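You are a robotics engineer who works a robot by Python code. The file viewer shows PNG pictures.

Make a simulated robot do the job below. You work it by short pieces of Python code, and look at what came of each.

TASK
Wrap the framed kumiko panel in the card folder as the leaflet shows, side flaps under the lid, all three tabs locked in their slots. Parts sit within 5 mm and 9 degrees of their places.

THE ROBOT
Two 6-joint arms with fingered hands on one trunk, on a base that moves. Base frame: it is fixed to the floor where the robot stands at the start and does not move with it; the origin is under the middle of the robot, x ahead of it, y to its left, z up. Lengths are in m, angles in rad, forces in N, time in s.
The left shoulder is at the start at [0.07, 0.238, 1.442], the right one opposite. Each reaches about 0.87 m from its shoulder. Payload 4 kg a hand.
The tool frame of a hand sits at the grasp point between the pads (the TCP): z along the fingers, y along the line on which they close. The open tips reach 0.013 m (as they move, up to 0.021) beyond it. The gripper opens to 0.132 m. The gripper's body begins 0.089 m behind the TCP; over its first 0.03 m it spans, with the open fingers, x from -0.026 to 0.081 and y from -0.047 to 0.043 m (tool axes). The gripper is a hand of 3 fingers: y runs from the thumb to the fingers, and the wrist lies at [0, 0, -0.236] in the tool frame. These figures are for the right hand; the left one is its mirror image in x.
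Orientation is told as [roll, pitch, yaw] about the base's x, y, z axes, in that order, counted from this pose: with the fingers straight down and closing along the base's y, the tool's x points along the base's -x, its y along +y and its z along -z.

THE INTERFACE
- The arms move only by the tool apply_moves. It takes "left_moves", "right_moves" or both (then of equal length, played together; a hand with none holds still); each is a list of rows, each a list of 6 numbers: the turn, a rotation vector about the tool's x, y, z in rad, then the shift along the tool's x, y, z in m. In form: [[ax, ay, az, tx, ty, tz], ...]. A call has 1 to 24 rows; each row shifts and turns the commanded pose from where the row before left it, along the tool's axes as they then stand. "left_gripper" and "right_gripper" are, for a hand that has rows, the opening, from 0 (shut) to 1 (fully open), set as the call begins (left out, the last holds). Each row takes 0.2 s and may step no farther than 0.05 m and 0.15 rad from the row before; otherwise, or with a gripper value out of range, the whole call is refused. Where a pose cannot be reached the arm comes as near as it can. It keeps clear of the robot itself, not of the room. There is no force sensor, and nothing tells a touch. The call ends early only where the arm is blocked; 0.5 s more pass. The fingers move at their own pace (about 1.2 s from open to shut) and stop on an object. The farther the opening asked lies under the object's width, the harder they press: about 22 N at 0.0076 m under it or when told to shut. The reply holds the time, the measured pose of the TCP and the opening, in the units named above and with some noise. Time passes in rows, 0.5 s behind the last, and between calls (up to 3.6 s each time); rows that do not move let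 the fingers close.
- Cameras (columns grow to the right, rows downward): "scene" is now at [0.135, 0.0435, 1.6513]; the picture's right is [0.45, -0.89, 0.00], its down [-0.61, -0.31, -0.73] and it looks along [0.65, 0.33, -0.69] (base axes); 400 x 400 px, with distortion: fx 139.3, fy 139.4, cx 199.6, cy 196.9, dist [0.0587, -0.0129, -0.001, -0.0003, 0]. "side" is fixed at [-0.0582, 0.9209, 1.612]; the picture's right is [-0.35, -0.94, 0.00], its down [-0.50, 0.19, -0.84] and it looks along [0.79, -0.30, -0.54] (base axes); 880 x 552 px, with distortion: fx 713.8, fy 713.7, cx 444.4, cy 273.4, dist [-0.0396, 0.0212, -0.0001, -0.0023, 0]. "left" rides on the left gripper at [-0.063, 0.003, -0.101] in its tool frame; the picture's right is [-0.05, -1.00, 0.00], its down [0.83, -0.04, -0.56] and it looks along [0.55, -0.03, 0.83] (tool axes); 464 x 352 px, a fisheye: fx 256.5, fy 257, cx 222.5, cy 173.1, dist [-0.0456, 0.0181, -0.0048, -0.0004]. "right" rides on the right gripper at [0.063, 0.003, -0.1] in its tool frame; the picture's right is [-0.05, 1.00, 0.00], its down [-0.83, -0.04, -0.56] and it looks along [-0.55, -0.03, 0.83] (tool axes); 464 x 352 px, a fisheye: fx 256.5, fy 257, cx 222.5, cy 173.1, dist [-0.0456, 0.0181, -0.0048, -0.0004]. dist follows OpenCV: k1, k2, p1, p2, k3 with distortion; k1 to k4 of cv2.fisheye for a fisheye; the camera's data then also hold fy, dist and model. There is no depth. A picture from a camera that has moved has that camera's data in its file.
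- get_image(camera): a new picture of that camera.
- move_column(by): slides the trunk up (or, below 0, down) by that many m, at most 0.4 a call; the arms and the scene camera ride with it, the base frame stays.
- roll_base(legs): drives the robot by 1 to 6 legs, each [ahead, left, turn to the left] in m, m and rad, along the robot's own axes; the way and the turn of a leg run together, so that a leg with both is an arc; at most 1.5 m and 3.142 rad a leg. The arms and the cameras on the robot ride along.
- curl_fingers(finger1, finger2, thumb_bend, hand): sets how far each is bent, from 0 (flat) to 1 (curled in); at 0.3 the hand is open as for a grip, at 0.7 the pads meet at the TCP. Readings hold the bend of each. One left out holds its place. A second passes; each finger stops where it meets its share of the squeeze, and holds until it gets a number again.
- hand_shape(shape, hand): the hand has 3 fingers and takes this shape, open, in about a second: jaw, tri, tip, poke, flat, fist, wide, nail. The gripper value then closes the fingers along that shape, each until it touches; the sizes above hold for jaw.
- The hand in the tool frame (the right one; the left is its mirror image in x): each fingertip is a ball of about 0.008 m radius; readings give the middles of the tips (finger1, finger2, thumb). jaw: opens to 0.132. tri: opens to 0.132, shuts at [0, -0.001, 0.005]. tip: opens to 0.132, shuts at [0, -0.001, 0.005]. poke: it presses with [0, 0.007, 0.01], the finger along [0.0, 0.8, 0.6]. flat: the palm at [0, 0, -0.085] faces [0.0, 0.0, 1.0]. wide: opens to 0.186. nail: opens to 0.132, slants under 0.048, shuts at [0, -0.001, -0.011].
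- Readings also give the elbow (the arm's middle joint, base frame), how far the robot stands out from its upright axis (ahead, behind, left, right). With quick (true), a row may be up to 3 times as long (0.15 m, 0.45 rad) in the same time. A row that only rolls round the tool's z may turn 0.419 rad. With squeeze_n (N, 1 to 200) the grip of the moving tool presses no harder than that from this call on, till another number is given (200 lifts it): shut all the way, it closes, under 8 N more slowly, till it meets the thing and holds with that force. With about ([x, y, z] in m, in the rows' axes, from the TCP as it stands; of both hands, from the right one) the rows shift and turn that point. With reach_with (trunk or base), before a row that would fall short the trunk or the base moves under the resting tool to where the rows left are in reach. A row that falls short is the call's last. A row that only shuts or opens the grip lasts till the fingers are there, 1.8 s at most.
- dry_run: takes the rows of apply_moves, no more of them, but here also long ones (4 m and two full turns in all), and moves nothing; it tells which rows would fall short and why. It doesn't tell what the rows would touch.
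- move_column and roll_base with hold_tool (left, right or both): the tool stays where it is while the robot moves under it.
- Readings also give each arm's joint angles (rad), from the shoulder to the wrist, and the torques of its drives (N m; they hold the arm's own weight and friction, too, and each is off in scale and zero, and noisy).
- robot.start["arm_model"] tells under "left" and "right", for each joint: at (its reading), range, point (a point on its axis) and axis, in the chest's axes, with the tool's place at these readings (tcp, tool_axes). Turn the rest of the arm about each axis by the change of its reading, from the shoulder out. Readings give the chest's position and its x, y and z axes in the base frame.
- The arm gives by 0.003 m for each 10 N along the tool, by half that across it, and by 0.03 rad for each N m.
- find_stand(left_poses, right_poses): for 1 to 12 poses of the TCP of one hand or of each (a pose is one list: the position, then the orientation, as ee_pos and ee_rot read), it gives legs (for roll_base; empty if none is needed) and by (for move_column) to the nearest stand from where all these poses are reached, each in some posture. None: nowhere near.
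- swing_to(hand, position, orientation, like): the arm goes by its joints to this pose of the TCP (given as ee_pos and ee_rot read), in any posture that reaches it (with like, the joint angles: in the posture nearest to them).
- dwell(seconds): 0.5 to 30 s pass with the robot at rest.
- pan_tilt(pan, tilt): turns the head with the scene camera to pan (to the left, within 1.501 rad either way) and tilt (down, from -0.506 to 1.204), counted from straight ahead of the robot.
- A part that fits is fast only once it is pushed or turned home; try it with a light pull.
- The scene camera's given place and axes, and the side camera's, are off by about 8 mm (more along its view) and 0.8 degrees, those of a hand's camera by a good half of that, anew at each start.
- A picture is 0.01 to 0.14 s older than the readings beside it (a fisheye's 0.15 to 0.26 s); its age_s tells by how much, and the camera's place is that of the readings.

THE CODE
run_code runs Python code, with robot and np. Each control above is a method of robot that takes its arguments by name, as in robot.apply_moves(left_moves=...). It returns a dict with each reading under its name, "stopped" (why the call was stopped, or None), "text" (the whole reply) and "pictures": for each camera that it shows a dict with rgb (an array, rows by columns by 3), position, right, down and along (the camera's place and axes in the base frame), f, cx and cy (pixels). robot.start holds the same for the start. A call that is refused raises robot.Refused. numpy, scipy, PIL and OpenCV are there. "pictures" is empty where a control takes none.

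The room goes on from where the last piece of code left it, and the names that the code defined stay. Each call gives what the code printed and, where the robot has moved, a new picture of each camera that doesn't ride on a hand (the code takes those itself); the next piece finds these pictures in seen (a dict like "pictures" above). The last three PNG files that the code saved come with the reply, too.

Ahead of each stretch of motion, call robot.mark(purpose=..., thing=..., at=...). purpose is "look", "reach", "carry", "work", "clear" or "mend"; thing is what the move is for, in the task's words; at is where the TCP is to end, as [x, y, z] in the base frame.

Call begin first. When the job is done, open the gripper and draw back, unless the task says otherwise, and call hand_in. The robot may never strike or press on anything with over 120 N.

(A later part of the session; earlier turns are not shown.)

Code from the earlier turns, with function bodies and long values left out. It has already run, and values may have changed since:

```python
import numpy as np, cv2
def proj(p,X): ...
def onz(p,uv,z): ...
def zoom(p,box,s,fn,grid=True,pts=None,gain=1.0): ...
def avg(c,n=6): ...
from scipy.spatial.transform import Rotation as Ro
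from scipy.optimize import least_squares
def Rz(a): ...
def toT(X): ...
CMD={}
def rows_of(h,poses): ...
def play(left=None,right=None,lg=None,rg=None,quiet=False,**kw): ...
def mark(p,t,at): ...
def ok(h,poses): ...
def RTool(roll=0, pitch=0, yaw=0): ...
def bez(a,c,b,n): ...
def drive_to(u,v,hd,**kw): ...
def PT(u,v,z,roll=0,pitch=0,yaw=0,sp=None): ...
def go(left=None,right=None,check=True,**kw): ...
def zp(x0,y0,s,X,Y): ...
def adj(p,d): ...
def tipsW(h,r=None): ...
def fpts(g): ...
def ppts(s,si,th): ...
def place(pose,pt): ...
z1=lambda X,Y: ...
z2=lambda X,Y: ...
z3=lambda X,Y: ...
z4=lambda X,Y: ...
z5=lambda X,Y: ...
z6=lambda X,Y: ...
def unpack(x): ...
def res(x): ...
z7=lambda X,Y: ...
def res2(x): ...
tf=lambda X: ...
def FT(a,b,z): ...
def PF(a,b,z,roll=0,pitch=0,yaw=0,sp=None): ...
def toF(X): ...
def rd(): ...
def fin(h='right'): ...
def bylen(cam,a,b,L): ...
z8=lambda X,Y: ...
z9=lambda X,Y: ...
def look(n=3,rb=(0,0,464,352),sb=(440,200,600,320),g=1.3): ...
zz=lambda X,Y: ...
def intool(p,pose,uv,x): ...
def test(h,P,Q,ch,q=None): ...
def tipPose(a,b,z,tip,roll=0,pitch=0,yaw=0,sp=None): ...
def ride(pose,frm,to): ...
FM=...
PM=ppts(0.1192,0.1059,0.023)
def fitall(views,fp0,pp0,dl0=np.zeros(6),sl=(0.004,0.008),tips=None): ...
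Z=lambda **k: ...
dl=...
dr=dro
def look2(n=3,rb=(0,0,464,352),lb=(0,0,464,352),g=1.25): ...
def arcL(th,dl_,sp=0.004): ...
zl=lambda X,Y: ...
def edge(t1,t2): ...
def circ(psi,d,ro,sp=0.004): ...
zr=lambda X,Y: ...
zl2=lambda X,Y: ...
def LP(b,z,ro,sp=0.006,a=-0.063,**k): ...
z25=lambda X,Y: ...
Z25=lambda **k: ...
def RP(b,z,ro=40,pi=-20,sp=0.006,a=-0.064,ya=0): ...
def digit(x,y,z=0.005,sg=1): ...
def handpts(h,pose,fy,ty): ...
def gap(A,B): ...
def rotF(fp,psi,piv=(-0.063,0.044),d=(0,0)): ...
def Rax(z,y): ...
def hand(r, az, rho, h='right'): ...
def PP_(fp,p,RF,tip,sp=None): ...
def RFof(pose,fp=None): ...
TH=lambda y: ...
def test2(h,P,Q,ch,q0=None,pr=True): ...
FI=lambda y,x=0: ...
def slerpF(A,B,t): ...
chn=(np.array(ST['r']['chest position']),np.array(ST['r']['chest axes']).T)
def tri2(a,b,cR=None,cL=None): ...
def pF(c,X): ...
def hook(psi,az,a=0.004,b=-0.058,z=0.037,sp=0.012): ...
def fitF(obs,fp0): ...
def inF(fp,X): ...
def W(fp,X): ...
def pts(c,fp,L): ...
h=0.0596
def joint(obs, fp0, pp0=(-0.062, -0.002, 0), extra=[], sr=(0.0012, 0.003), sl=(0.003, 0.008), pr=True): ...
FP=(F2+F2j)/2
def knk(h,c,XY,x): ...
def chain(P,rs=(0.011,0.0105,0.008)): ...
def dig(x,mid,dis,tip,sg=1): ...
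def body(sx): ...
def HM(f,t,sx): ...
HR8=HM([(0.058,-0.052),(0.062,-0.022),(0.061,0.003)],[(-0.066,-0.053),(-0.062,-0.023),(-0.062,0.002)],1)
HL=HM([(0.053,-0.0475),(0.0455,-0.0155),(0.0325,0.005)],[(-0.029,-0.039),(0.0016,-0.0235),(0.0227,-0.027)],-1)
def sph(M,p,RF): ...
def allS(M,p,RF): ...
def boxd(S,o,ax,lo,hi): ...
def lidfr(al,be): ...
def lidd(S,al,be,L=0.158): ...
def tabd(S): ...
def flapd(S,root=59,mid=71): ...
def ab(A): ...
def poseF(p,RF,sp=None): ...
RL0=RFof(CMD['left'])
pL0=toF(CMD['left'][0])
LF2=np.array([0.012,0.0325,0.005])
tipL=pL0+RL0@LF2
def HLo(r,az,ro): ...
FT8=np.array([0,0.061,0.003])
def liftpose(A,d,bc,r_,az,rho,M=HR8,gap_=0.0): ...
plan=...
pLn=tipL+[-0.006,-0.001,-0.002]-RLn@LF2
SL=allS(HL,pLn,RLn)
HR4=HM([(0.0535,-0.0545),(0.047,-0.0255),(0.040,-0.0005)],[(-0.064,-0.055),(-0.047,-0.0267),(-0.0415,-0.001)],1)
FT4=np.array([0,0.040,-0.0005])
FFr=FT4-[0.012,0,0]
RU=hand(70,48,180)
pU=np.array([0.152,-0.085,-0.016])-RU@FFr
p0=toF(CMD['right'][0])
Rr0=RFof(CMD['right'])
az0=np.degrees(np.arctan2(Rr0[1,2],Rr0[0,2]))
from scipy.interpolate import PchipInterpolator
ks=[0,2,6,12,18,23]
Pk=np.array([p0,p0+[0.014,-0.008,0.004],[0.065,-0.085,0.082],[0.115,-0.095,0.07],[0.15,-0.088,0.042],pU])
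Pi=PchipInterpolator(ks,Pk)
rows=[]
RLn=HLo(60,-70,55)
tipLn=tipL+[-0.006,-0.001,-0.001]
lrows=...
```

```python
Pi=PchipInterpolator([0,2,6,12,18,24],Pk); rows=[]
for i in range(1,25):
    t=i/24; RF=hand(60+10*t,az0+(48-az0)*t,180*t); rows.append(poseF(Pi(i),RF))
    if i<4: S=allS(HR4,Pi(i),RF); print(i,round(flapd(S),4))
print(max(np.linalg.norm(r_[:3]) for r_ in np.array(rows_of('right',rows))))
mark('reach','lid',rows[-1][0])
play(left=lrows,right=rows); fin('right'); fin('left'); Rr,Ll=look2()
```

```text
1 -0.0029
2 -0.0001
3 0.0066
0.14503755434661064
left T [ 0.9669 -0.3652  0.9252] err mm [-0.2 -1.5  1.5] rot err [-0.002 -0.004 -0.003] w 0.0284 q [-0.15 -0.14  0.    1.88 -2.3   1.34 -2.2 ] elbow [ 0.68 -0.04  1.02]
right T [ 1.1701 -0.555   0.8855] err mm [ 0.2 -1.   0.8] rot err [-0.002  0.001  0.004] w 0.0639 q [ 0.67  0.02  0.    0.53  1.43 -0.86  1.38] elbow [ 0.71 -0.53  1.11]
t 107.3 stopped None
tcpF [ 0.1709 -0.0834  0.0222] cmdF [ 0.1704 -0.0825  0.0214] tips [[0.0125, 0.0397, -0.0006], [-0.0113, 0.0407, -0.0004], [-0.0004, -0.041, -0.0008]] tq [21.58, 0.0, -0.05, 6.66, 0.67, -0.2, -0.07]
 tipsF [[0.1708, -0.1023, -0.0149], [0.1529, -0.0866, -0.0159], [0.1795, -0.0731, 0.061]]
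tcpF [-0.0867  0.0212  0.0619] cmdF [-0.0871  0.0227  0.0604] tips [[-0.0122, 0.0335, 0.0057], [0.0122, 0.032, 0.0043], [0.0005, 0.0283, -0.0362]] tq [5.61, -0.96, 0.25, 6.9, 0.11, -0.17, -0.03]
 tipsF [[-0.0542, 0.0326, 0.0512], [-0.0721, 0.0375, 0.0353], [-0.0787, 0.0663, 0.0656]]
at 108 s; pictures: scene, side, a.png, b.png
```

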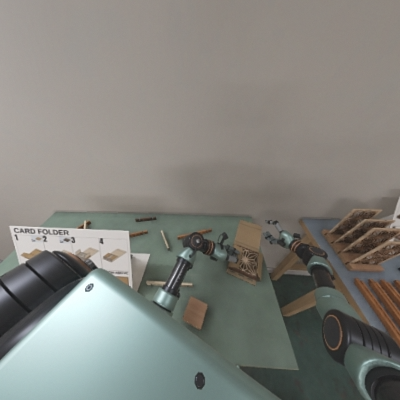

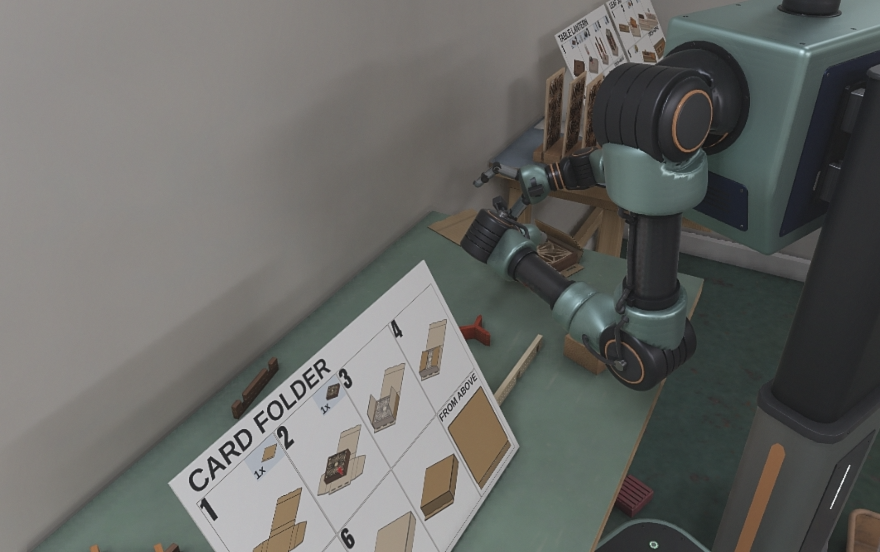

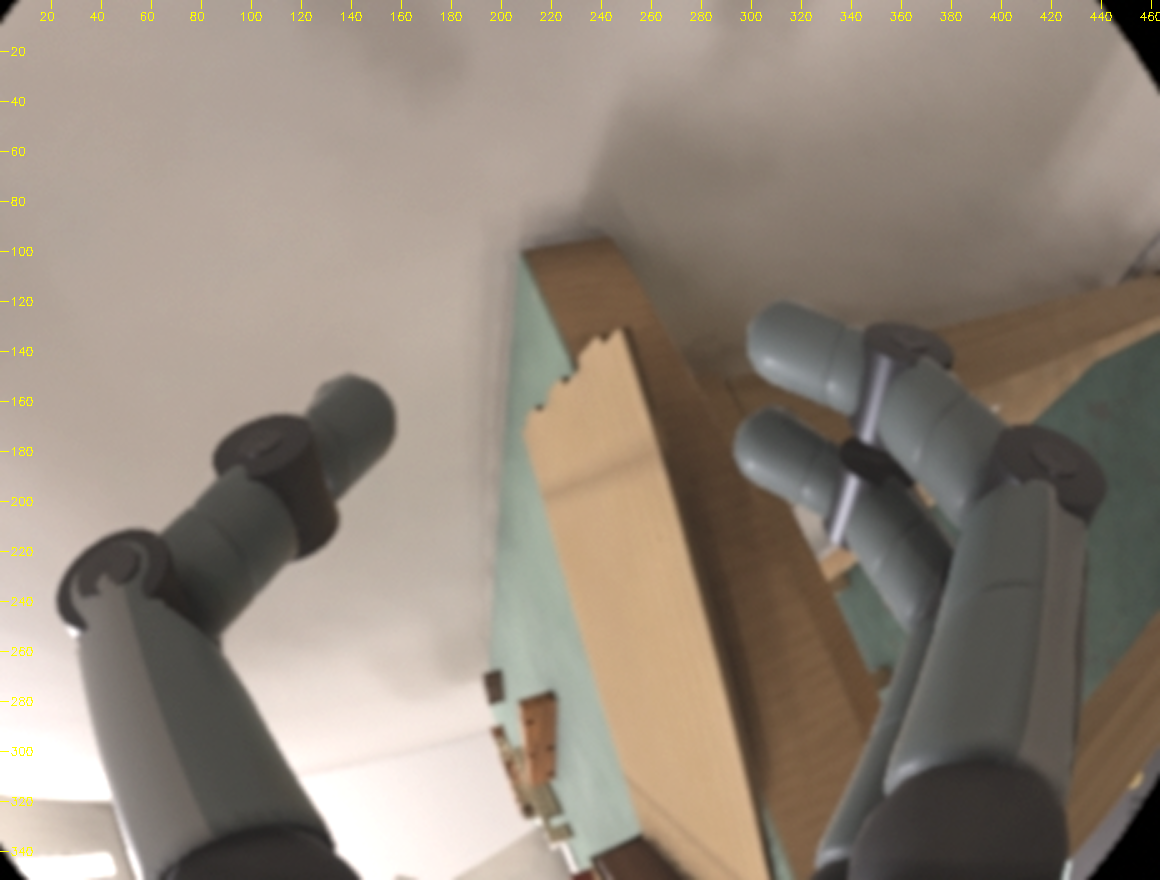

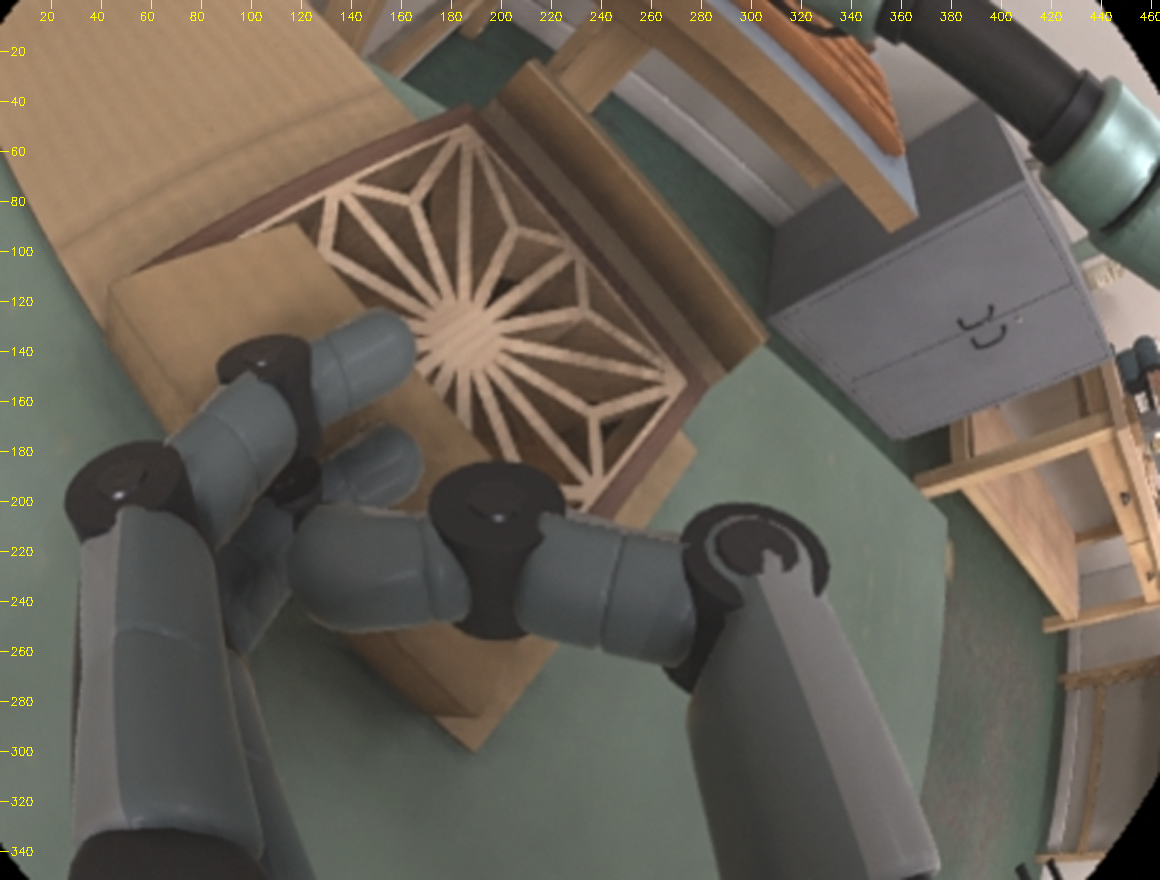

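```python
Z=lambda X,Y:np.array(z25(X,Y))
obs=[('left',Ll,'F',FM['lipR'],Z(697,452)),('left',Ll,'F',FM['lipL'],Z(476,751)),('left',Ll,'F',(0.031,0.0638,0),Z(62,252)),('left',Ll,'F',(0.031,-0.0638,0),Z(388,92)),
('left',Ll,'P',PM['FR'],Z(471,105)),('left',Ll,'P',PM['iFR'],Z(470,124)),('left',Ll,'P',PM['iNR'],Z(687,382)),('left',Ll,'P',PM['NR'],Z(709,379)),('left',Ll,'P',(0,0,0),Z(463,334)),
('right',Rr,'F',(0.186,-0.0638,0),Z(622,328)),('right',Rr,'F',(0.186,0.0638,0),Z(524,430)),('right',Rr,'F',(0.159,-0.0638,0),Z(657,450)),('right',Rr,'F',(0.159,0.0638,0),Z(543,502)),('right',Rr,'F',(0.031,0.0638,0),Z(628,778))]
F3,pp3,dr3,dl3=joint(obs,FP); print(FP)
cR=adj(Rr,dr3); cL=adj(Ll,dl3)
for XY in [(521,252),(570,350),(765,795),(795,870)]: X=onz(cR,z25(*XY),0.8605); print('table end',toT(X).round(4),inF(F3,X).round(4))
print('L knee',inF(F3,onz(cL,z25(108,287),0.8633+0.028)).round(4),inF(F3,onz(cL,z25(480,716),0.8633+0.028)).round(4),'tip',inF(F3,onz(cL,z25(300,225),0.8633+0.028)).round(4))
print(inF(F3,tipsW('right')).round(4),inF(F3,tipsW('left')).round(4))
zoom(Rr,(190,110,290,220),9,'a.png',gain=1.25)
```

```text
F [ 1.0376 -0.4203  0.8633 -0.359 ] turn 0.4 panel [-0.0606 -0.0038] 0.2 sd [0.0006 0.0007 0.0085]
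res [[0.4, 0.4], [0.2, -0.3], [-0.7, 0.3], [0.6, -1.1], [-0.4, 0.4], [-0.3, 0.4], [-0.5, -1.3], [-1.1, 2.6], [1.6, -0.7], [0.2, 1.2], [-0.1, 2.0], [0.9, -1.3], [-0.5, -2.2], [-1.5, 0.0]]
dr+ [ 0.0003 -0.0005  0.0005  0.0005 -0.002   0.0018] dl+ [ 0.0032  0.0006  0.0017  0.0003 -0.0048  0.0008]
[ 1.04029042 -0.41603524  0.8633     -0.3655367 ]
table end [[ 1.2622 -0.501   0.8605]] [[ 0.2387  0.0034 -0.0028]]
table end [[ 1.2155 -0.5044  0.8605]] [[ 0.1961 -0.0162 -0.0028]]
table end [[ 1.0822 -0.5068  0.8605]] [[ 0.0722 -0.0653 -0.0028]]
table end [[ 1.06   -0.5069  0.8605]] [[ 0.0515 -0.0732 -0.0028]]
L knee [[-0.0024  0.0635  0.028 ]] [[-0.1242  0.0623  0.028 ]] tip [[-0.0149  0.0165  0.028 ]]
[[ 0.1712 -0.0985 -0.0149]
 [ 0.1534 -0.0827 -0.0159]
 [ 0.18   -0.0694  0.061 ]] [[-0.0529  0.0378  0.0512]
 [-0.0708  0.0429  0.0353]
 [-0.0772  0.0717  0.0656]]
at 108 s; pictures: a.png
```

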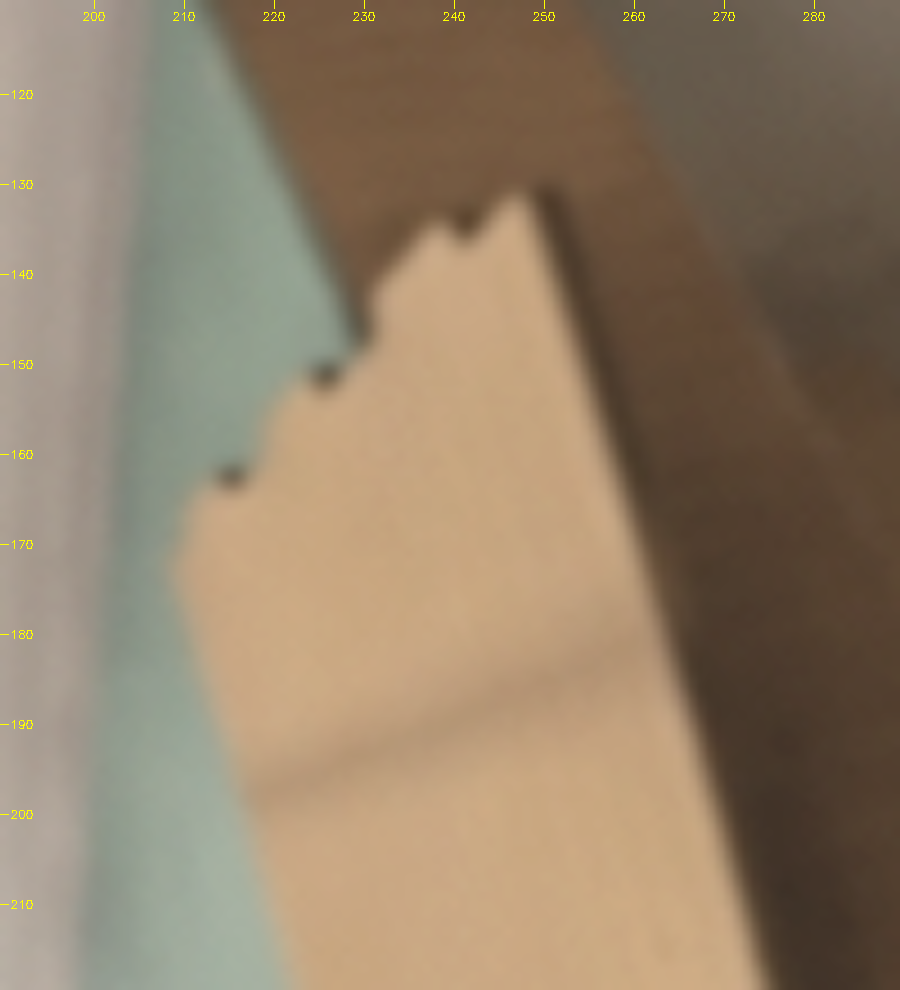

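```python
FP=F3.copy(); dl=(dl+2*dl3)/3
def liftpose(A,d,bc,r_,az,rho,M=HR8,ft=FT8,gap_=0.0):
    al,be=ab(A); o,ax=lidfr(al,be); RF=hand(r_,az,rho); n=ax[:,2]
    p=o+ax[:,0]*d+[0,bc,0]-n*0.04-RF@ft
    for i in range(80):
        g=lidd(sph(M['f'],p,RF),al,be)-gap_
        if g<2e-4: break
        p=p+n*min(g,0.002)
    return p,RF
planA=[(0,0.133,-0.058,70,48,180,0.004),(4,0.133,-0.057,70,49,177,0),(9,0.131,-0.053,70,52,171,0),(18,0.123,-0.046,70,58,160,0),(30,0.112,-0.041,69,65,146,0),(45,0.10,-0.040,68,73,128,0)]
w=[]
for k in planA:
    p,RF=liftpose(*k[:6],M=HR4,ft=FT4,gap_=k[6]); S=allS(HR4,p,RF); w.append(poseF(p,RF,0.014 if k[0]<10 else 0.02))
    print(k[0],'f',(p+RF@(FT4+[0.012,0,0])).round(3),(p+RF@(FT4-[0.012,0,0])).round(3),'table %.3f'%tabd(S),'lid-thumb %.3f'%lidd(sph(HR4['t'],p,RF),*ab(k[0]),L=0.16))
mark('work','lid',w[-1][0])
go(right=w); fin('right'); fin('left'); Rr,Ll=look2()
```

```text
0 f [ 0.173 -0.066 -0.019] [ 0.155 -0.05  -0.019] table 0.010 lid-thumb 0.050
4 f [ 0.174 -0.065 -0.004] [ 0.155 -0.049 -0.006] table 0.010 lid-thumb 0.052
9 f [ 0.172 -0.06   0.009] [ 0.153 -0.046  0.005] table 0.008 lid-thumb 0.049
18 f [ 0.163 -0.051  0.029] [ 0.143 -0.041  0.022] table 0.017 lid-thumb 0.045
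30 f [ 0.146 -0.043  0.054] [ 0.126 -0.039  0.041] table 0.036 lid-thumb 0.042
45 f [ 0.119 -0.039  0.079] [ 0.103 -0.041  0.062] table 0.056 lid-thumb 0.046
left T [ 0.9672 -0.3651  0.9253] err mm [ 0.2 -1.4  1.6] rot err [-0.002 -0.004 -0.003] w 0.0284 q [-0.15 -0.14  0.    1.88 -2.3   1.34 -2.2 ] elbow [ 0.68 -0.04  1.02]
right T [ 1.1077 -0.4722  0.9584] err mm [-0.8 -2.4  2.1] rot err [ 0.001 -0.003  0.001] w 0.0639 q [ 0.54 -0.    0.    1.03  1.18 -1.36  0.74] elbow [ 0.69 -0.51  1.08]
t 111.0 stopped None
tcpF [ 0.0839 -0.024   0.0951] cmdF [ 0.0838 -0.0215  0.093 ] tips [[0.0125, 0.0397, -0.0006], [-0.0113, 0.0407, -0.0004], [-0.0004, -0.041, -0.0008]] tq [20.06, -1.86, 0.22, 7.31, 0.75, -0.03, -0.01]
 tipsF [[0.1195, -0.0411, 0.0819], [0.1042, -0.0438, 0.0638], [0.0552, -0.0063, 0.1185]]
tcpF [-0.0853  0.0269  0.062 ] cmdF [-0.0859  0.0282  0.0604] tips [[-0.0122, 0.0335, 0.0057], [0.0114, 0.0332, 0.0048], [0.0005, 0.0283, -0.0362]] tq [5.13, -0.91, 0.59, 6.58, 0.09, -0.06, -0.03]
 tipsF [[-0.0526, 0.038, 0.0513], [-0.069, 0.0432, 0.0351], [-0.0769, 0.0719, 0.0657]]
at 111 s; pictures: scene, side, a.png, b.png
```

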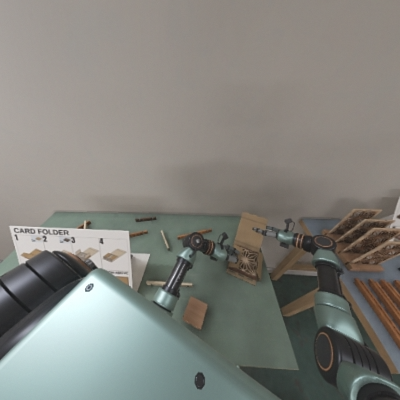

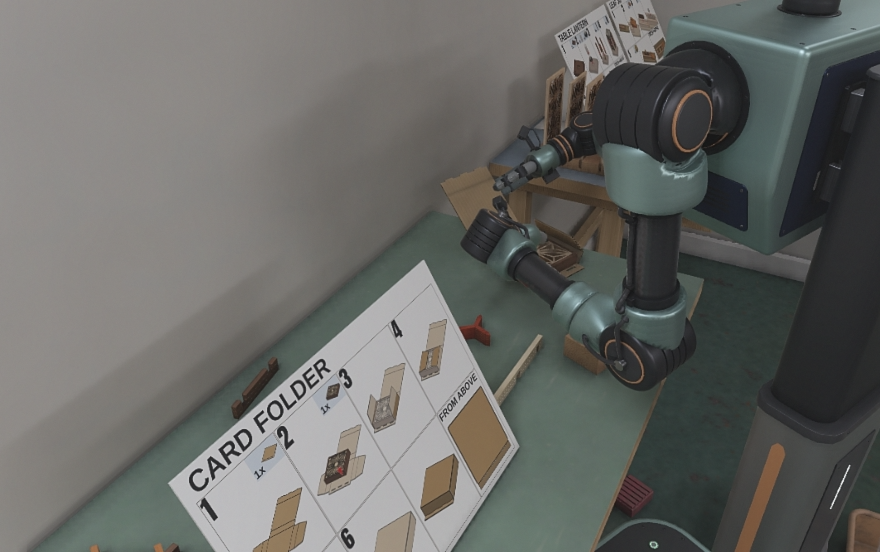

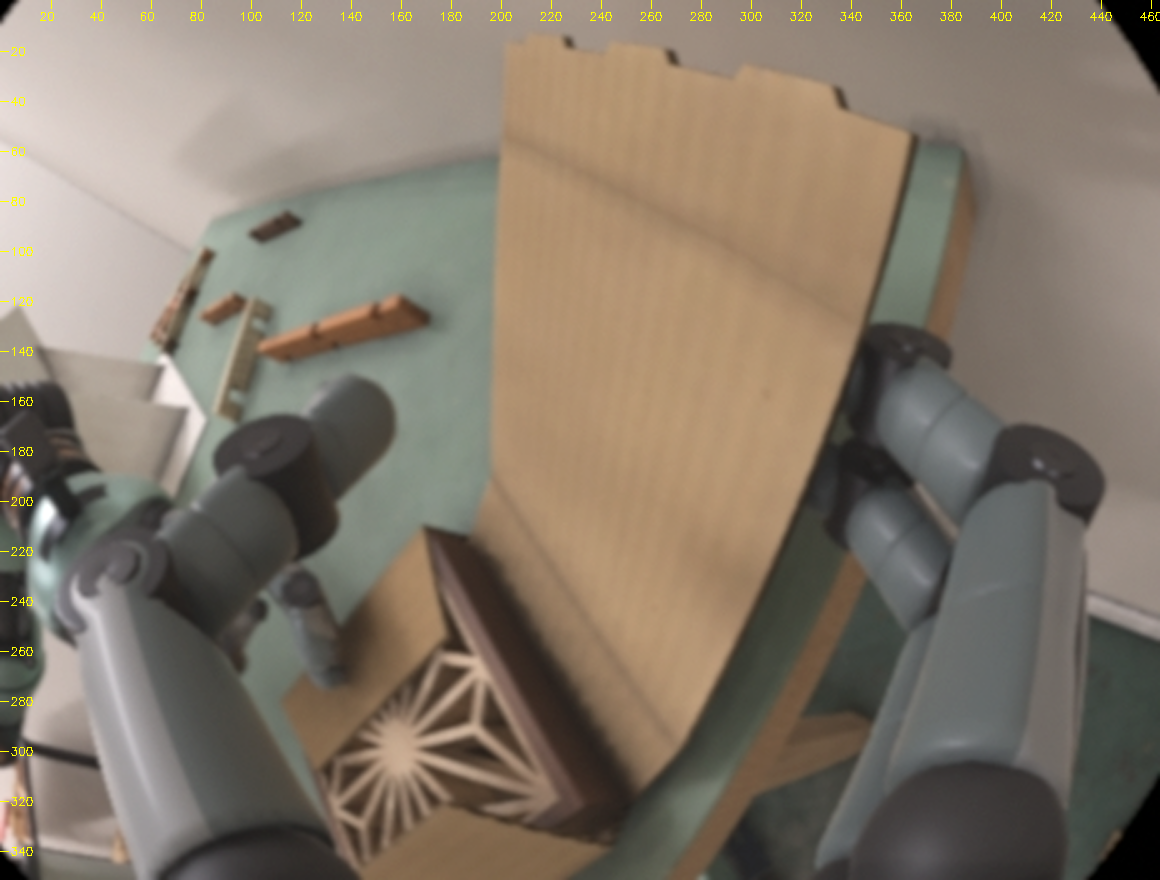

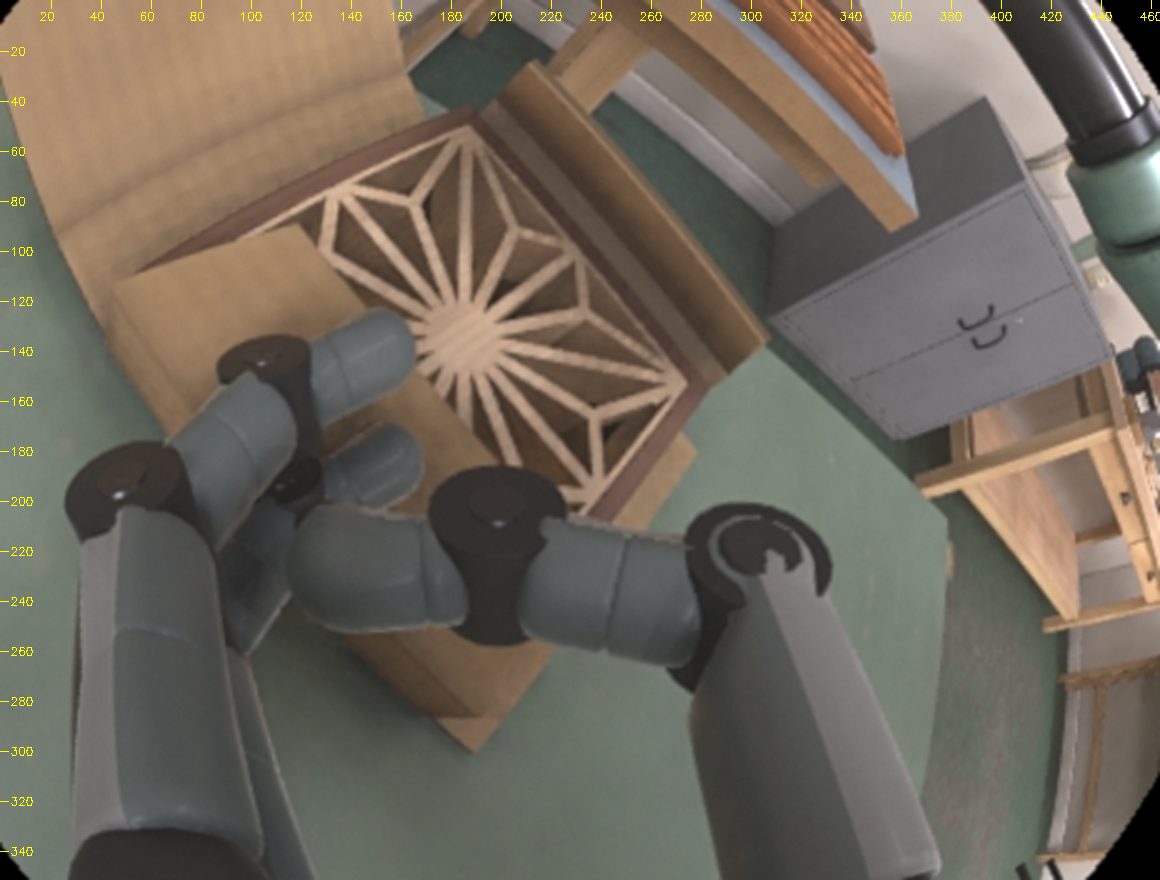

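```python
def lidpt(k,b,al,be,ga,L1=0.031,L2=0.128,L3=0.027):
    A=np.radians(np.cumsum([al,be,ga])); p=np.array([0,b,-0.0013])
    for i,L in enumerate((L1,L2,L3)[:k]): p=p+L*np.array([np.cos(A[i]),0,np.sin(A[i])])
    return p
def fitlid(obs,x0,fp=None):
    fp=FP if fp is None else fp
    f=lambda x:np.concatenate([proj(c,W(fp,lidpt(k,b,*x)))[0]-z25(*XY) for c,k,b,XY in obs]+[(x-x0)/200])
    s=least_squares(f,np.array(x0,float),loss='soft_l1',f_scale=2); print('root,top,front',s.x.round(1),'res',s.fun[:-3].round(1)); return s.x
cR=adj(Rr,dr); cL=adj(Ll,dl); hw=0.0638
fitlid([(cR,1,hw,(492,478)),(cR,1,-hw,(685,750)),(cR,2,hw,(503,135)),(cR,2,-hw,(864,328)),(cR,3,hw,(505,45)),(cR,3,-hw,(916,135)),(cL,1,hw,(57,240)),(cL,1,-hw,(408,72))],[26,19,0])
planB=[(55,0.092,-0.042,66,78,116),(65,0.085,-0.045,64,82,104),(76,0.078,-0.048,63,86,91),(88,0.072,-0.051,61,90,72),(97,0.068,-0.052,60,90,55)]
w=[]
for k in planB:
    p,RF=liftpose(*k); S=allS(HR8,p,RF); w.append(poseF(p,RF,0.02)); T_=sph(HR8['t'],p,RF)
    print(k[0],'f',(p+RF@(FT8+[0.012,0,0])).round(3),'th',T_[-1,:3].round(3),'flap %.3f table %.3f'%(flapd(S),tabd(S)))
mark('work','lid',w[-1][0])
go(right=w,rg=0.8); fin('right'); fin('left'); Rr,Ll=look2()
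```

```text
root,top,front [23.8 18.9 -0.2] res [ 0.6 -0.8 -1.1  1.3 -0.9 -0.6  0.7 -0.1  0.1 -0.2 -0.4  2.7  2.5 -1.2 -0.   1. ]
55 f [ 0.105 -0.039  0.086] th [-0.004  0.002  0.126] flap 0.072 table 0.061
65 f [ 0.083 -0.04   0.097] th [-0.037 -0.016  0.113] flap 0.056 table 0.071
76 f [ 0.056 -0.043  0.105] th [-0.067 -0.039  0.096] flap 0.031 table 0.078
88 f [ 0.029 -0.045  0.107] th [-0.085 -0.07   0.065] flap 0.012 table 0.060
97 f [ 0.01  -0.047  0.106] th [-0.084 -0.088  0.037] flap 0.007 table 0.032
left T [ 0.9658 -0.3649  0.9248] err mm [-1.2 -1.2  1.1] rot err [-0.004 -0.004 -0.004] w 0.0285 q [-0.15 -0.14  0.    1.88 -2.3   1.34 -2.2 ] elbow [ 0.68 -0.04  1.02]
right T [ 0.981  -0.478   0.9322] err mm [-0.5 -1.8  0.3] rot err [-0.001 -0.     0.004] w 0.1063 q [ 0.36  0.11  0.    1.3   1.16 -1.71 -0.58] elbow [ 0.63 -0.53  1.05]
t 115.2 stopped None
tcpF [-0.0327 -0.074   0.0689] cmdF [-0.0329 -0.0721  0.0686] tips [[0.0113, 0.0607, 0.0061], [-0.0115, 0.0602, 0.0056], [-0.0004, -0.0622, 0.0034]] tq [16.65, 0.59, 0.16, 6.56, 0.73, -0.11, -0.04]
 tipsF [[0.0104, -0.0464, 0.104], [0.0231, -0.0563, 0.0879], [-0.0833, -0.0892, 0.036]]
tcpF [-0.0866  0.0267  0.0615] cmdF [-0.0859  0.0282  0.0604] tips [[-0.0122, 0.0335, 0.0057], [0.0121, 0.0344, 0.0045], [0.0005, 0.0283, -0.0362]] tq [4.78, -1.09, 0.37, 6.52, -0.19, -0.24, 0.06]
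 tipsF [[-0.054, 0.0378, 0.0508], [-0.0701, 0.044, 0.0336], [-0.0782, 0.0717, 0.0651]]
at 116 s; pictures: scene, side, a.png, b.png
```

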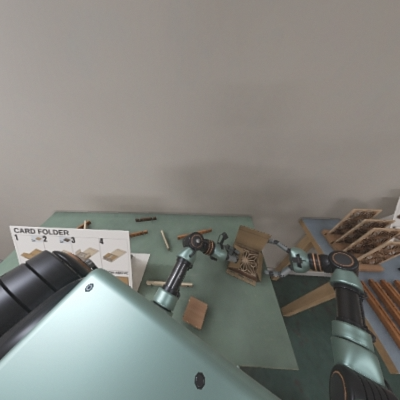

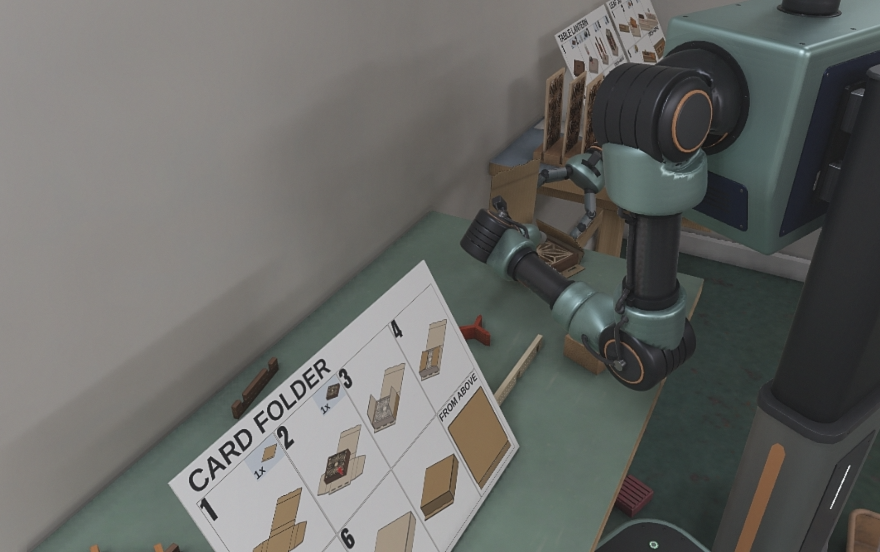

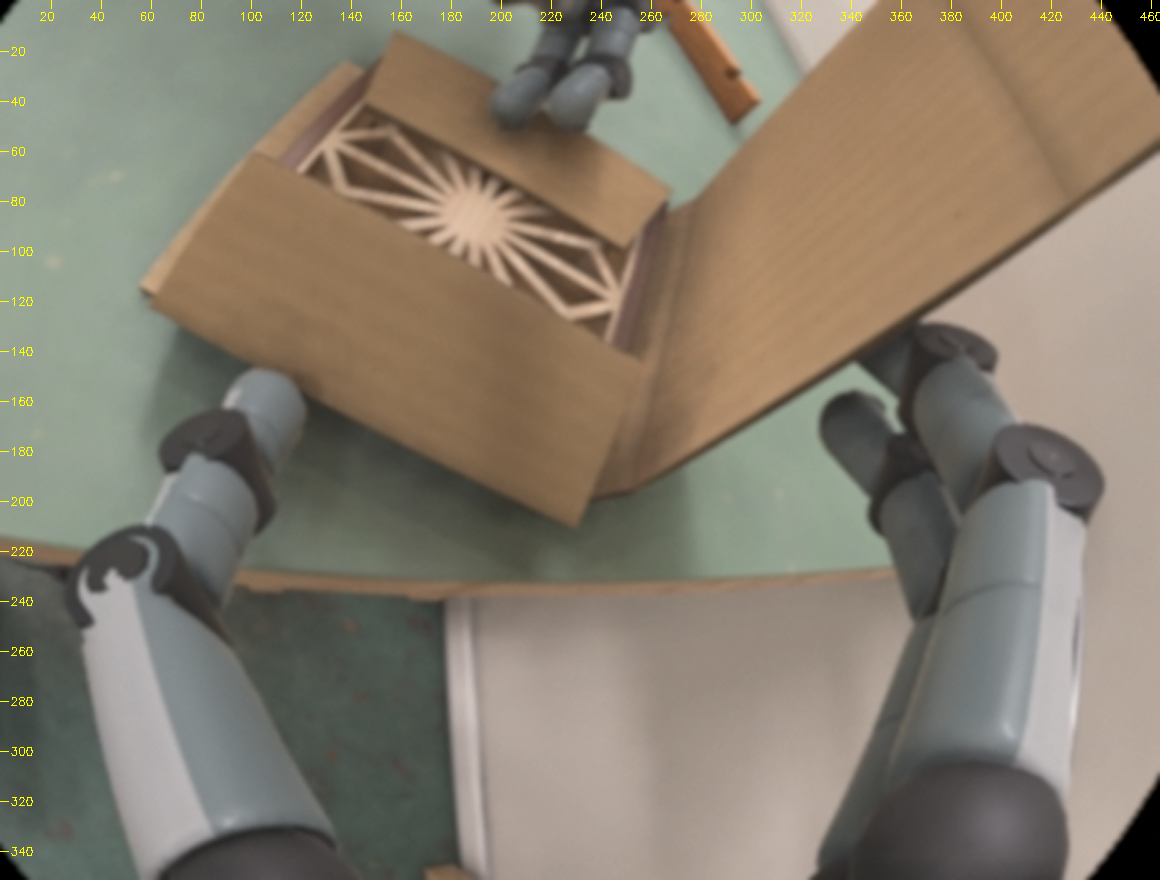

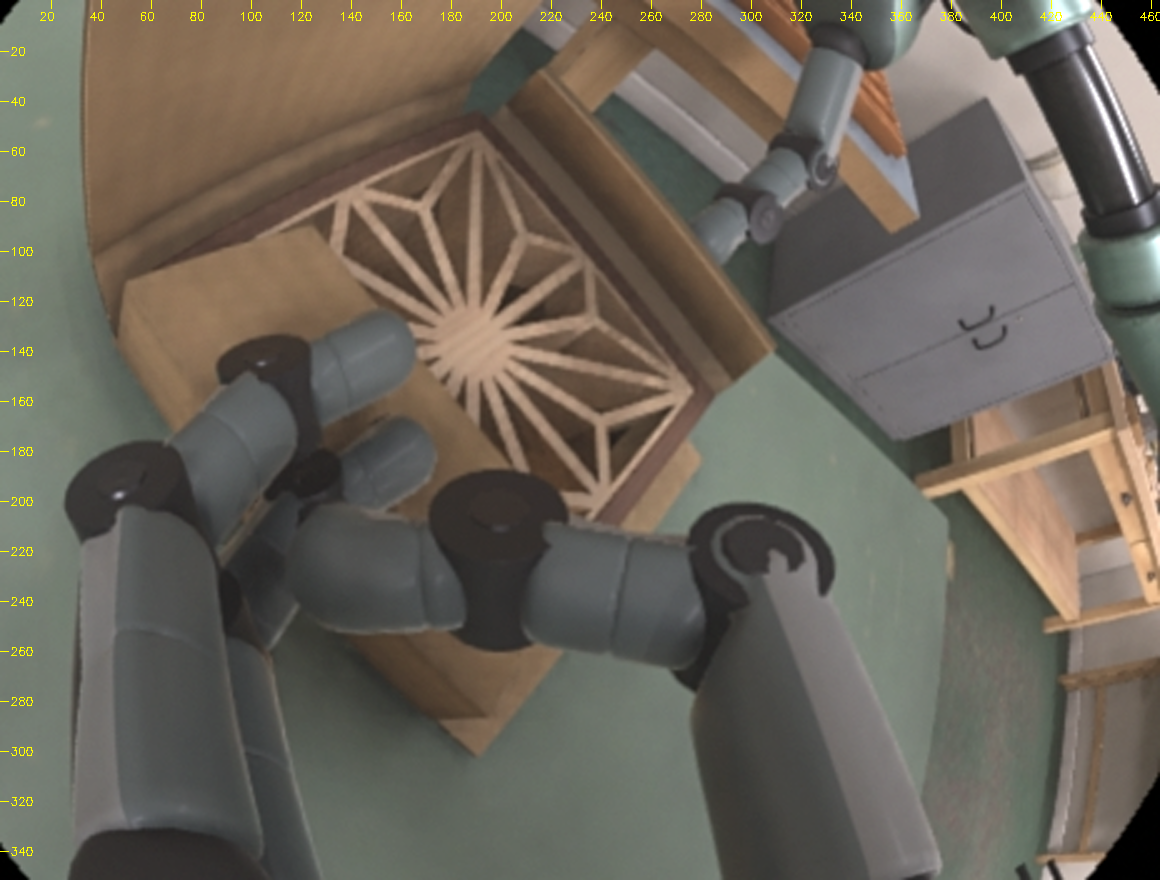

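```python
obs=[('left',Ll,'F',FM['lipR'],Z(701,461)),('left',Ll,'F',FM['lipL'],Z(479,756)),('left',Ll,'F',(0,0.0645,0),Z(118,338)),
('left',Ll,'P',PM['FR'],Z(480,113)),('left',Ll,'P',PM['iFR'],Z(479,132)),('left',Ll,'P',PM['iNR'],Z(695,390)),('left',Ll,'P',PM['NR'],Z(716,392)),('left',Ll,'P',(0,0,0),Z(474,342)),
('right',Rr,'F',FM['lipR'],Z(140,289)),('right',Rr,'F',FM['lipL'],Z(345,62)),('right',Rr,'P',(0,0,0),Z(478,215))]
F4,pp4,dr4,dl4=joint(obs,FP)
cR=adj(Rr,dr4); cL=adj(Ll,dl4); FP=F4.copy()
fitlid([(cR,1,hw,(692,200)),(cR,1,-hw,(640,487)),(cR,2,-hw,(1075,200)),(cL,1,hw,(97,258)),(cL,1,-hw,(467,88))],[70,27,0])
print('knee rear',tri2((576,527),(510,103),cR,cL),'tip rear',tri2((643,363),(545,70),cR,cL),'tip front',tri2((256,153),(776,349),cR,cL))
print('L knee rear',tri2((672,190),(125,282),cR,cL),'L knee front',tri2((397,32),(485,718),cR,cL),'Ltip',tri2((630,250),(313,227),cR,cL))
fin('right'); fin('left')
```

```text
F [ 1.0394 -0.4198  0.8633 -0.3641] turn -0.3 panel [-0.0618 -0.0031] 0.5 sd [0.0005 0.0006 0.0077]
res [[1.5, -0.6], [0.2, -0.5], [-0.7, -0.2], [-0.4, -0.0], [-0.2, 0.1], [-0.4, -0.3], [-0.6, 1.1], [0.6, 0.2], [-0.1, -0.6], [0.0, -1.0], [-0.2, 1.3]]
dr+ [-0.0003 -0.0003 -0.0004  0.0007 -0.0008  0.0014] dl+ [-0.0012 -0.0026 -0.0016  0.0051 -0.0035 -0.0066]
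root,top,front [76.3 18.4  0. ] res [ 3.7 -1.6 -0.8  1.5  1.5 -1.  -0.5 -1.1  2.6 -2.4]
knee rear (array([-0.0034, -0.0778,  0.0224]), array([1.1, 0.3, 0.6, 1.5])) tip rear (array([-0.0154, -0.0515,  0.0599]), array([0.8, 0.2, 0.3, 1. ])) tip front (array([-0.1128, -0.0518,  0.0603]), array([-0.3, -0.2, -0.4, -0.2]))
L knee rear (array([-0.0022,  0.0607,  0.0262]), array([1.8, 0.3, 0.6, 0.9])) L knee front (array([-0.1248,  0.0611,  0.0256]), array([-0.4, -0.5, -0.3, -0.2])) Ltip (array([-0.0145,  0.0149,  0.0271]), array([-0.7, -0.2, -0.3, -0.5]))
tcpF [-0.0338 -0.0752  0.0689] cmdF [-0.034  -0.0734  0.0686] tips [[0.0113, 0.0607, 0.0061], [-0.0115, 0.0602, 0.0056], [-0.0004, -0.0622, 0.0034]] tq [16.65, 0.59, 0.16, 6.56, 0.73, -0.11, -0.04]
 tipsF [[0.0091, -0.0475, 0.104], [0.0219, -0.0573, 0.0879], [-0.0844, -0.0908, 0.036]]
tcpF [-0.0883  0.0251  0.0615] cmdF [-0.0876  0.0266  0.0604] tips [[-0.0122, 0.0335, 0.0057], [0.0121, 0.0344, 0.0045], [0.0005, 0.0283, -0.0362]] tq [4.78, -1.09, 0.37, 6.52, -0.19, -0.24, 0.06]
 tipsF [[-0.0557, 0.0364, 0.0508], [-0.0718, 0.0425, 0.0336], [-0.0801, 0.0702, 0.0651]]
at 116 s; pictures: none, as the robot has not moved
```

```python
TT8=np.array([0,-0.062,0.0034]); RC=hand(60,90,55)
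def thp(a,b,z,RF=None,sp=0.006): RF=RC if RF is None else RF; return PP_(FP,(a,b,z),RF,TT8,sp)
w=[thp(-0.086,-0.087,0.027),thp(-0.088,-0.080,0.024),thp(-0.091,-0.0675,0.024,sp=0.004)]
mark('work','side flaps',w[-1][0])
go(left=[(CMD['left'][0]+[0,0,-0.0025],CMD['left'][1],0.0015)],right=w); fin('right'); fin('left'); Rr,Ll=look2()
```

```text
left T [ 0.9683 -0.3652  0.924 ] err mm [ 1.3 -1.5  2.8] rot err [-0.004 -0.005 -0.002] w 0.0285 q [-0.14 -0.13  0.    1.88 -2.29  1.33 -2.21] elbow [ 0.68 -0.04  1.02]
right T [ 0.9831 -0.4576  0.9222] err mm [-0.  -2.9  2.4] rot err [-0.001  0.003  0.002] w 0.1051 q [ 0.33  0.07  0.    1.32  1.11 -1.68 -0.59] elbow [ 0.62 -0.51  1.05]
t 117.8 stopped None
tcpF [-0.0392 -0.0554  0.0589] cmdF [-0.0402 -0.0527  0.0565] tips [[0.0121, 0.0604, 0.0049], [-0.0115, 0.0602, 0.0056], [0.0005, -0.0614, 0.004]] tq [15.83, -1.31, -0.03, 6.76, 0.98, -0.23, 0.0]
 tipsF [[0.0034, -0.0287, 0.0949], [0.0167, -0.0378, 0.0777], [-0.0898, -0.0695, 0.0269]]
tcpF [-0.0858  0.0257  0.0607] cmdF [-0.0876  0.0266  0.0579] tips [[-0.0122, 0.0335, 0.0057], [0.0117, 0.0315, 0.0041], [0.0004, 0.0271, -0.0365]] tq [3.9, -0.59, 0.42, 4.67, -0.43, 0.16, 0.12]
 tipsF [[-0.0533, 0.037, 0.05], [-0.0712, 0.0418, 0.0348], [-0.0786, 0.0704, 0.0652]]
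at 118 s; pictures: scene, side, a.png, b.png
```

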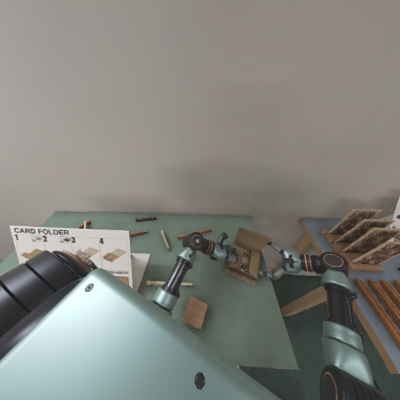

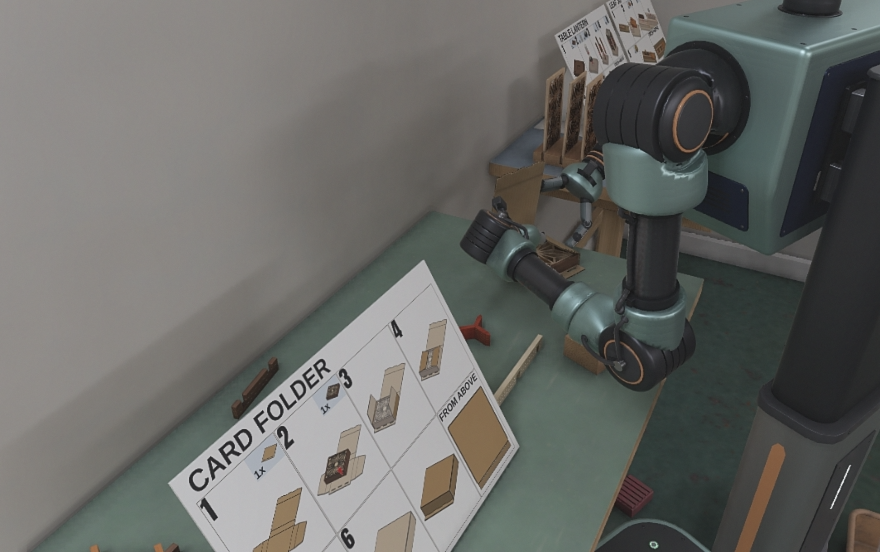

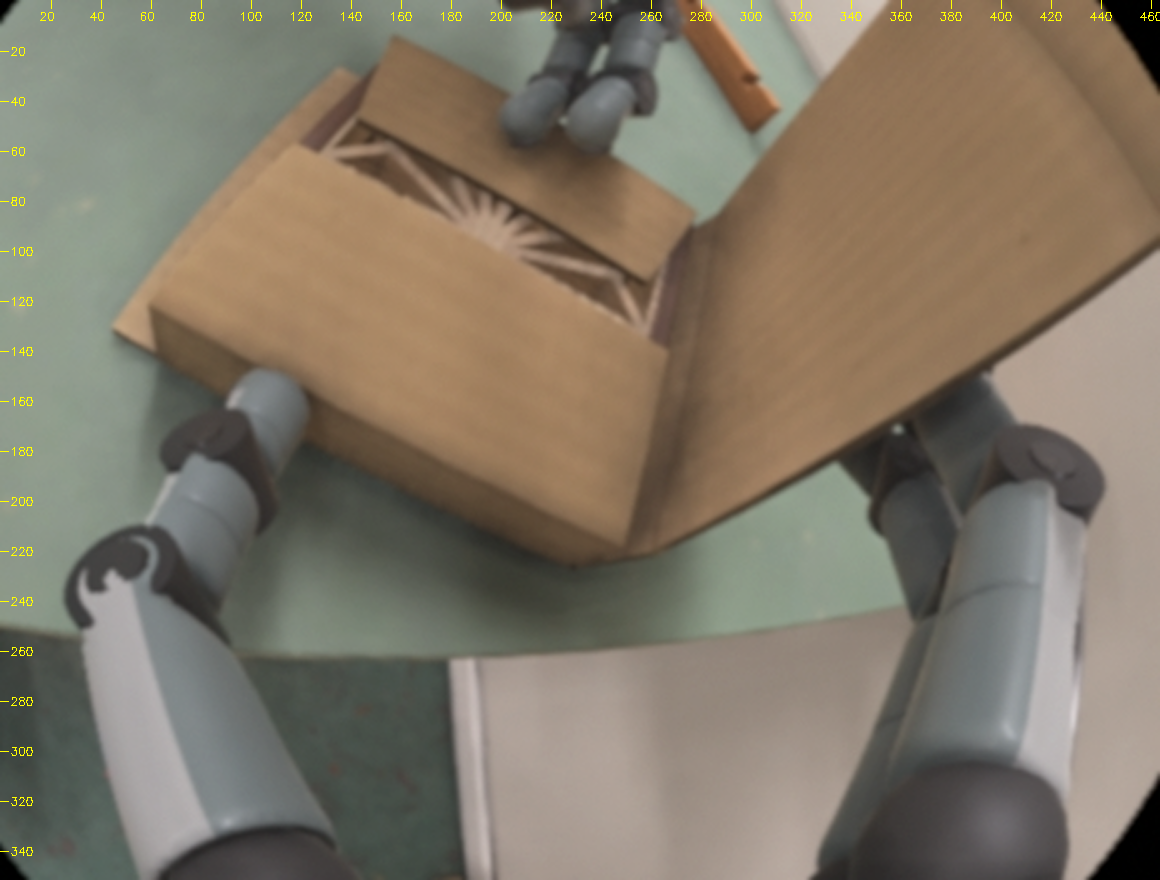

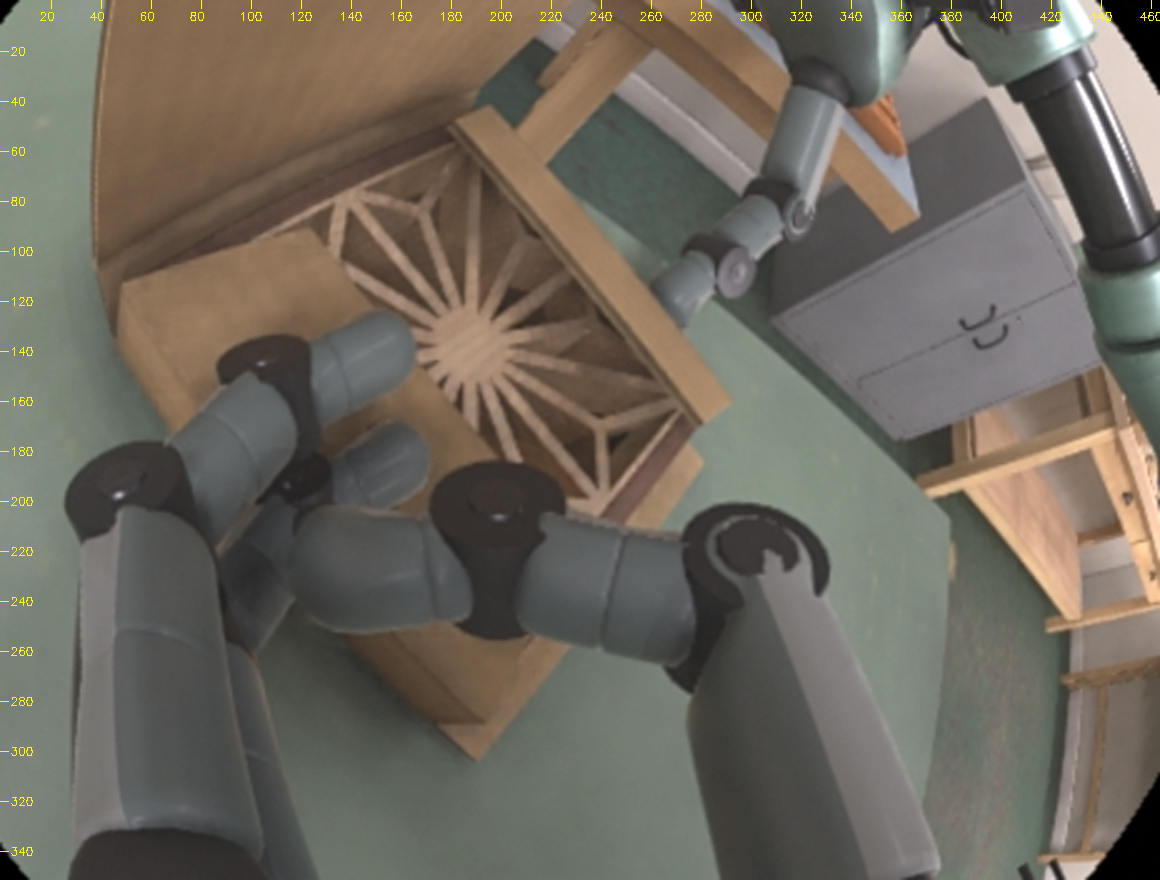

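```python
Ll=avg('left',6); Rr=avg('right',6)
obs=[('left',Ll,'F',FM['lipR'],Z(703,464)),('left',Ll,'F',FM['lipL'],Z(477,760)),('left',Ll,'F',(0,0.0645,0),Z(116,338)),
('left',Ll,'P',(0.053,0,0),Z(345,195)),('left',Ll,'P',(-0.053,0,0),Z(602,500)),('left',Ll,'P',(0,0,0),Z(473,345)),
('right',Rr,'F',FM['lipR'],Z(113,326)),('right',Rr,'F',FM['lipL'],Z(342,67)),('right',Rr,'F',(-0.001,-0.0645,-0.001),Z(572,566)),('right',Rr,'P',(0,0,0),Z(490,235))]
F5,pp5,dr5,dl5=joint(obs,FP)
cR=adj(Rr,dr5); cL=adj(Ll,dl5); FP=F5.copy()
print('R knee rear',tri2((625,545),(490,106),cR,cL),'R knee front',tri2((149,305),(731,402),cR,cL),'tip rear',tri2((667,349),(452,121),cR,cL),'tip front',tri2((297,146),(697,424),cR,cL))
print('L knee rear',tri2((696,213),(123,283),cR,cL),'L knee front',tri2((395,36),(487,722),cR,cL),'Ltip',tri2((652,283),(311,229),cR,cL))
fitlid([(cR,1,hw,(720,215)),(cR,1,-hw,(660,545)),(cR,2,-hw,(1158,232)),(cL,1,hw,(98,265)),(cL,1,-hw,(477,92))],[70,27,0])
L=[(pp5[0]+sa*h,pp5[1]+sb*h,z) for sa in (1,-1) for sb in (1,-1) for z in (0.023,)]+[FM['lipR'],FM['lipL']]
zoom(Ll,(150,100,310,320),5,'a.png',gain=1.5,pts=pts(cL,FP,L)); zoom(Rr,(30,0,300,240),4,'b.png',gain=1.25,pts=pts(cR,FP,L))
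```

```text
F [ 1.0385 -0.418   0.8633 -0.378 ] turn -0.8 panel [-0.0612 -0.002 ] 0.9 sd [0.0005 0.0006 0.011 ]
res [[0.3, -0.1], [0.1, -1.0], [0.3, -0.3], [-0.6, -0.4], [1.1, 1.5], [-1.1, 0.2], [-0.2, -1.1], [-0.4, -0.9], [0.9, -0.3], [-0.5, 4.1]]
dr+ [-0.     -0.0001 -0.0004  0.0003 -0.0009  0.0005] dl+ [-0.0003 -0.0007 -0.0023  0.0044  0.0028  0.0002]
R knee rear (array([-0.0019, -0.0645,  0.0265]), array([0.5, 0.1, 0.2, 0.7])) R knee front (array([-0.1248, -0.0653,  0.0256]), array([-0.3, -0.2, -0.5, -0.3])) tip rear (array([-0.014 , -0.0238,  0.0471]), array([1.3, 0.3, 0.5, 1.4])) tip front (array([-0.1124, -0.0243,  0.046 ]), array([-0., -0., -0., -0.]))
L knee rear (array([-0.0017,  0.0611,  0.0252]), array([1.7, 0.4, 0.6, 1. ])) L knee front (array([-0.1256,  0.0606,  0.0253]), array([-0.8, -0.9, -0.5, -0.5])) Ltip (array([-0.0139,  0.0149,  0.026 ]), array([-0.5, -0.1, -0.2, -0.4]))
root,top,front [79.9 18.2  0. ] res [ 1.3 -0.3 -0.9  2.8  7.7 -1.5  0.7 -2.2  0.8 -1.7]
at 118 s; pictures: a.png, b.png
```

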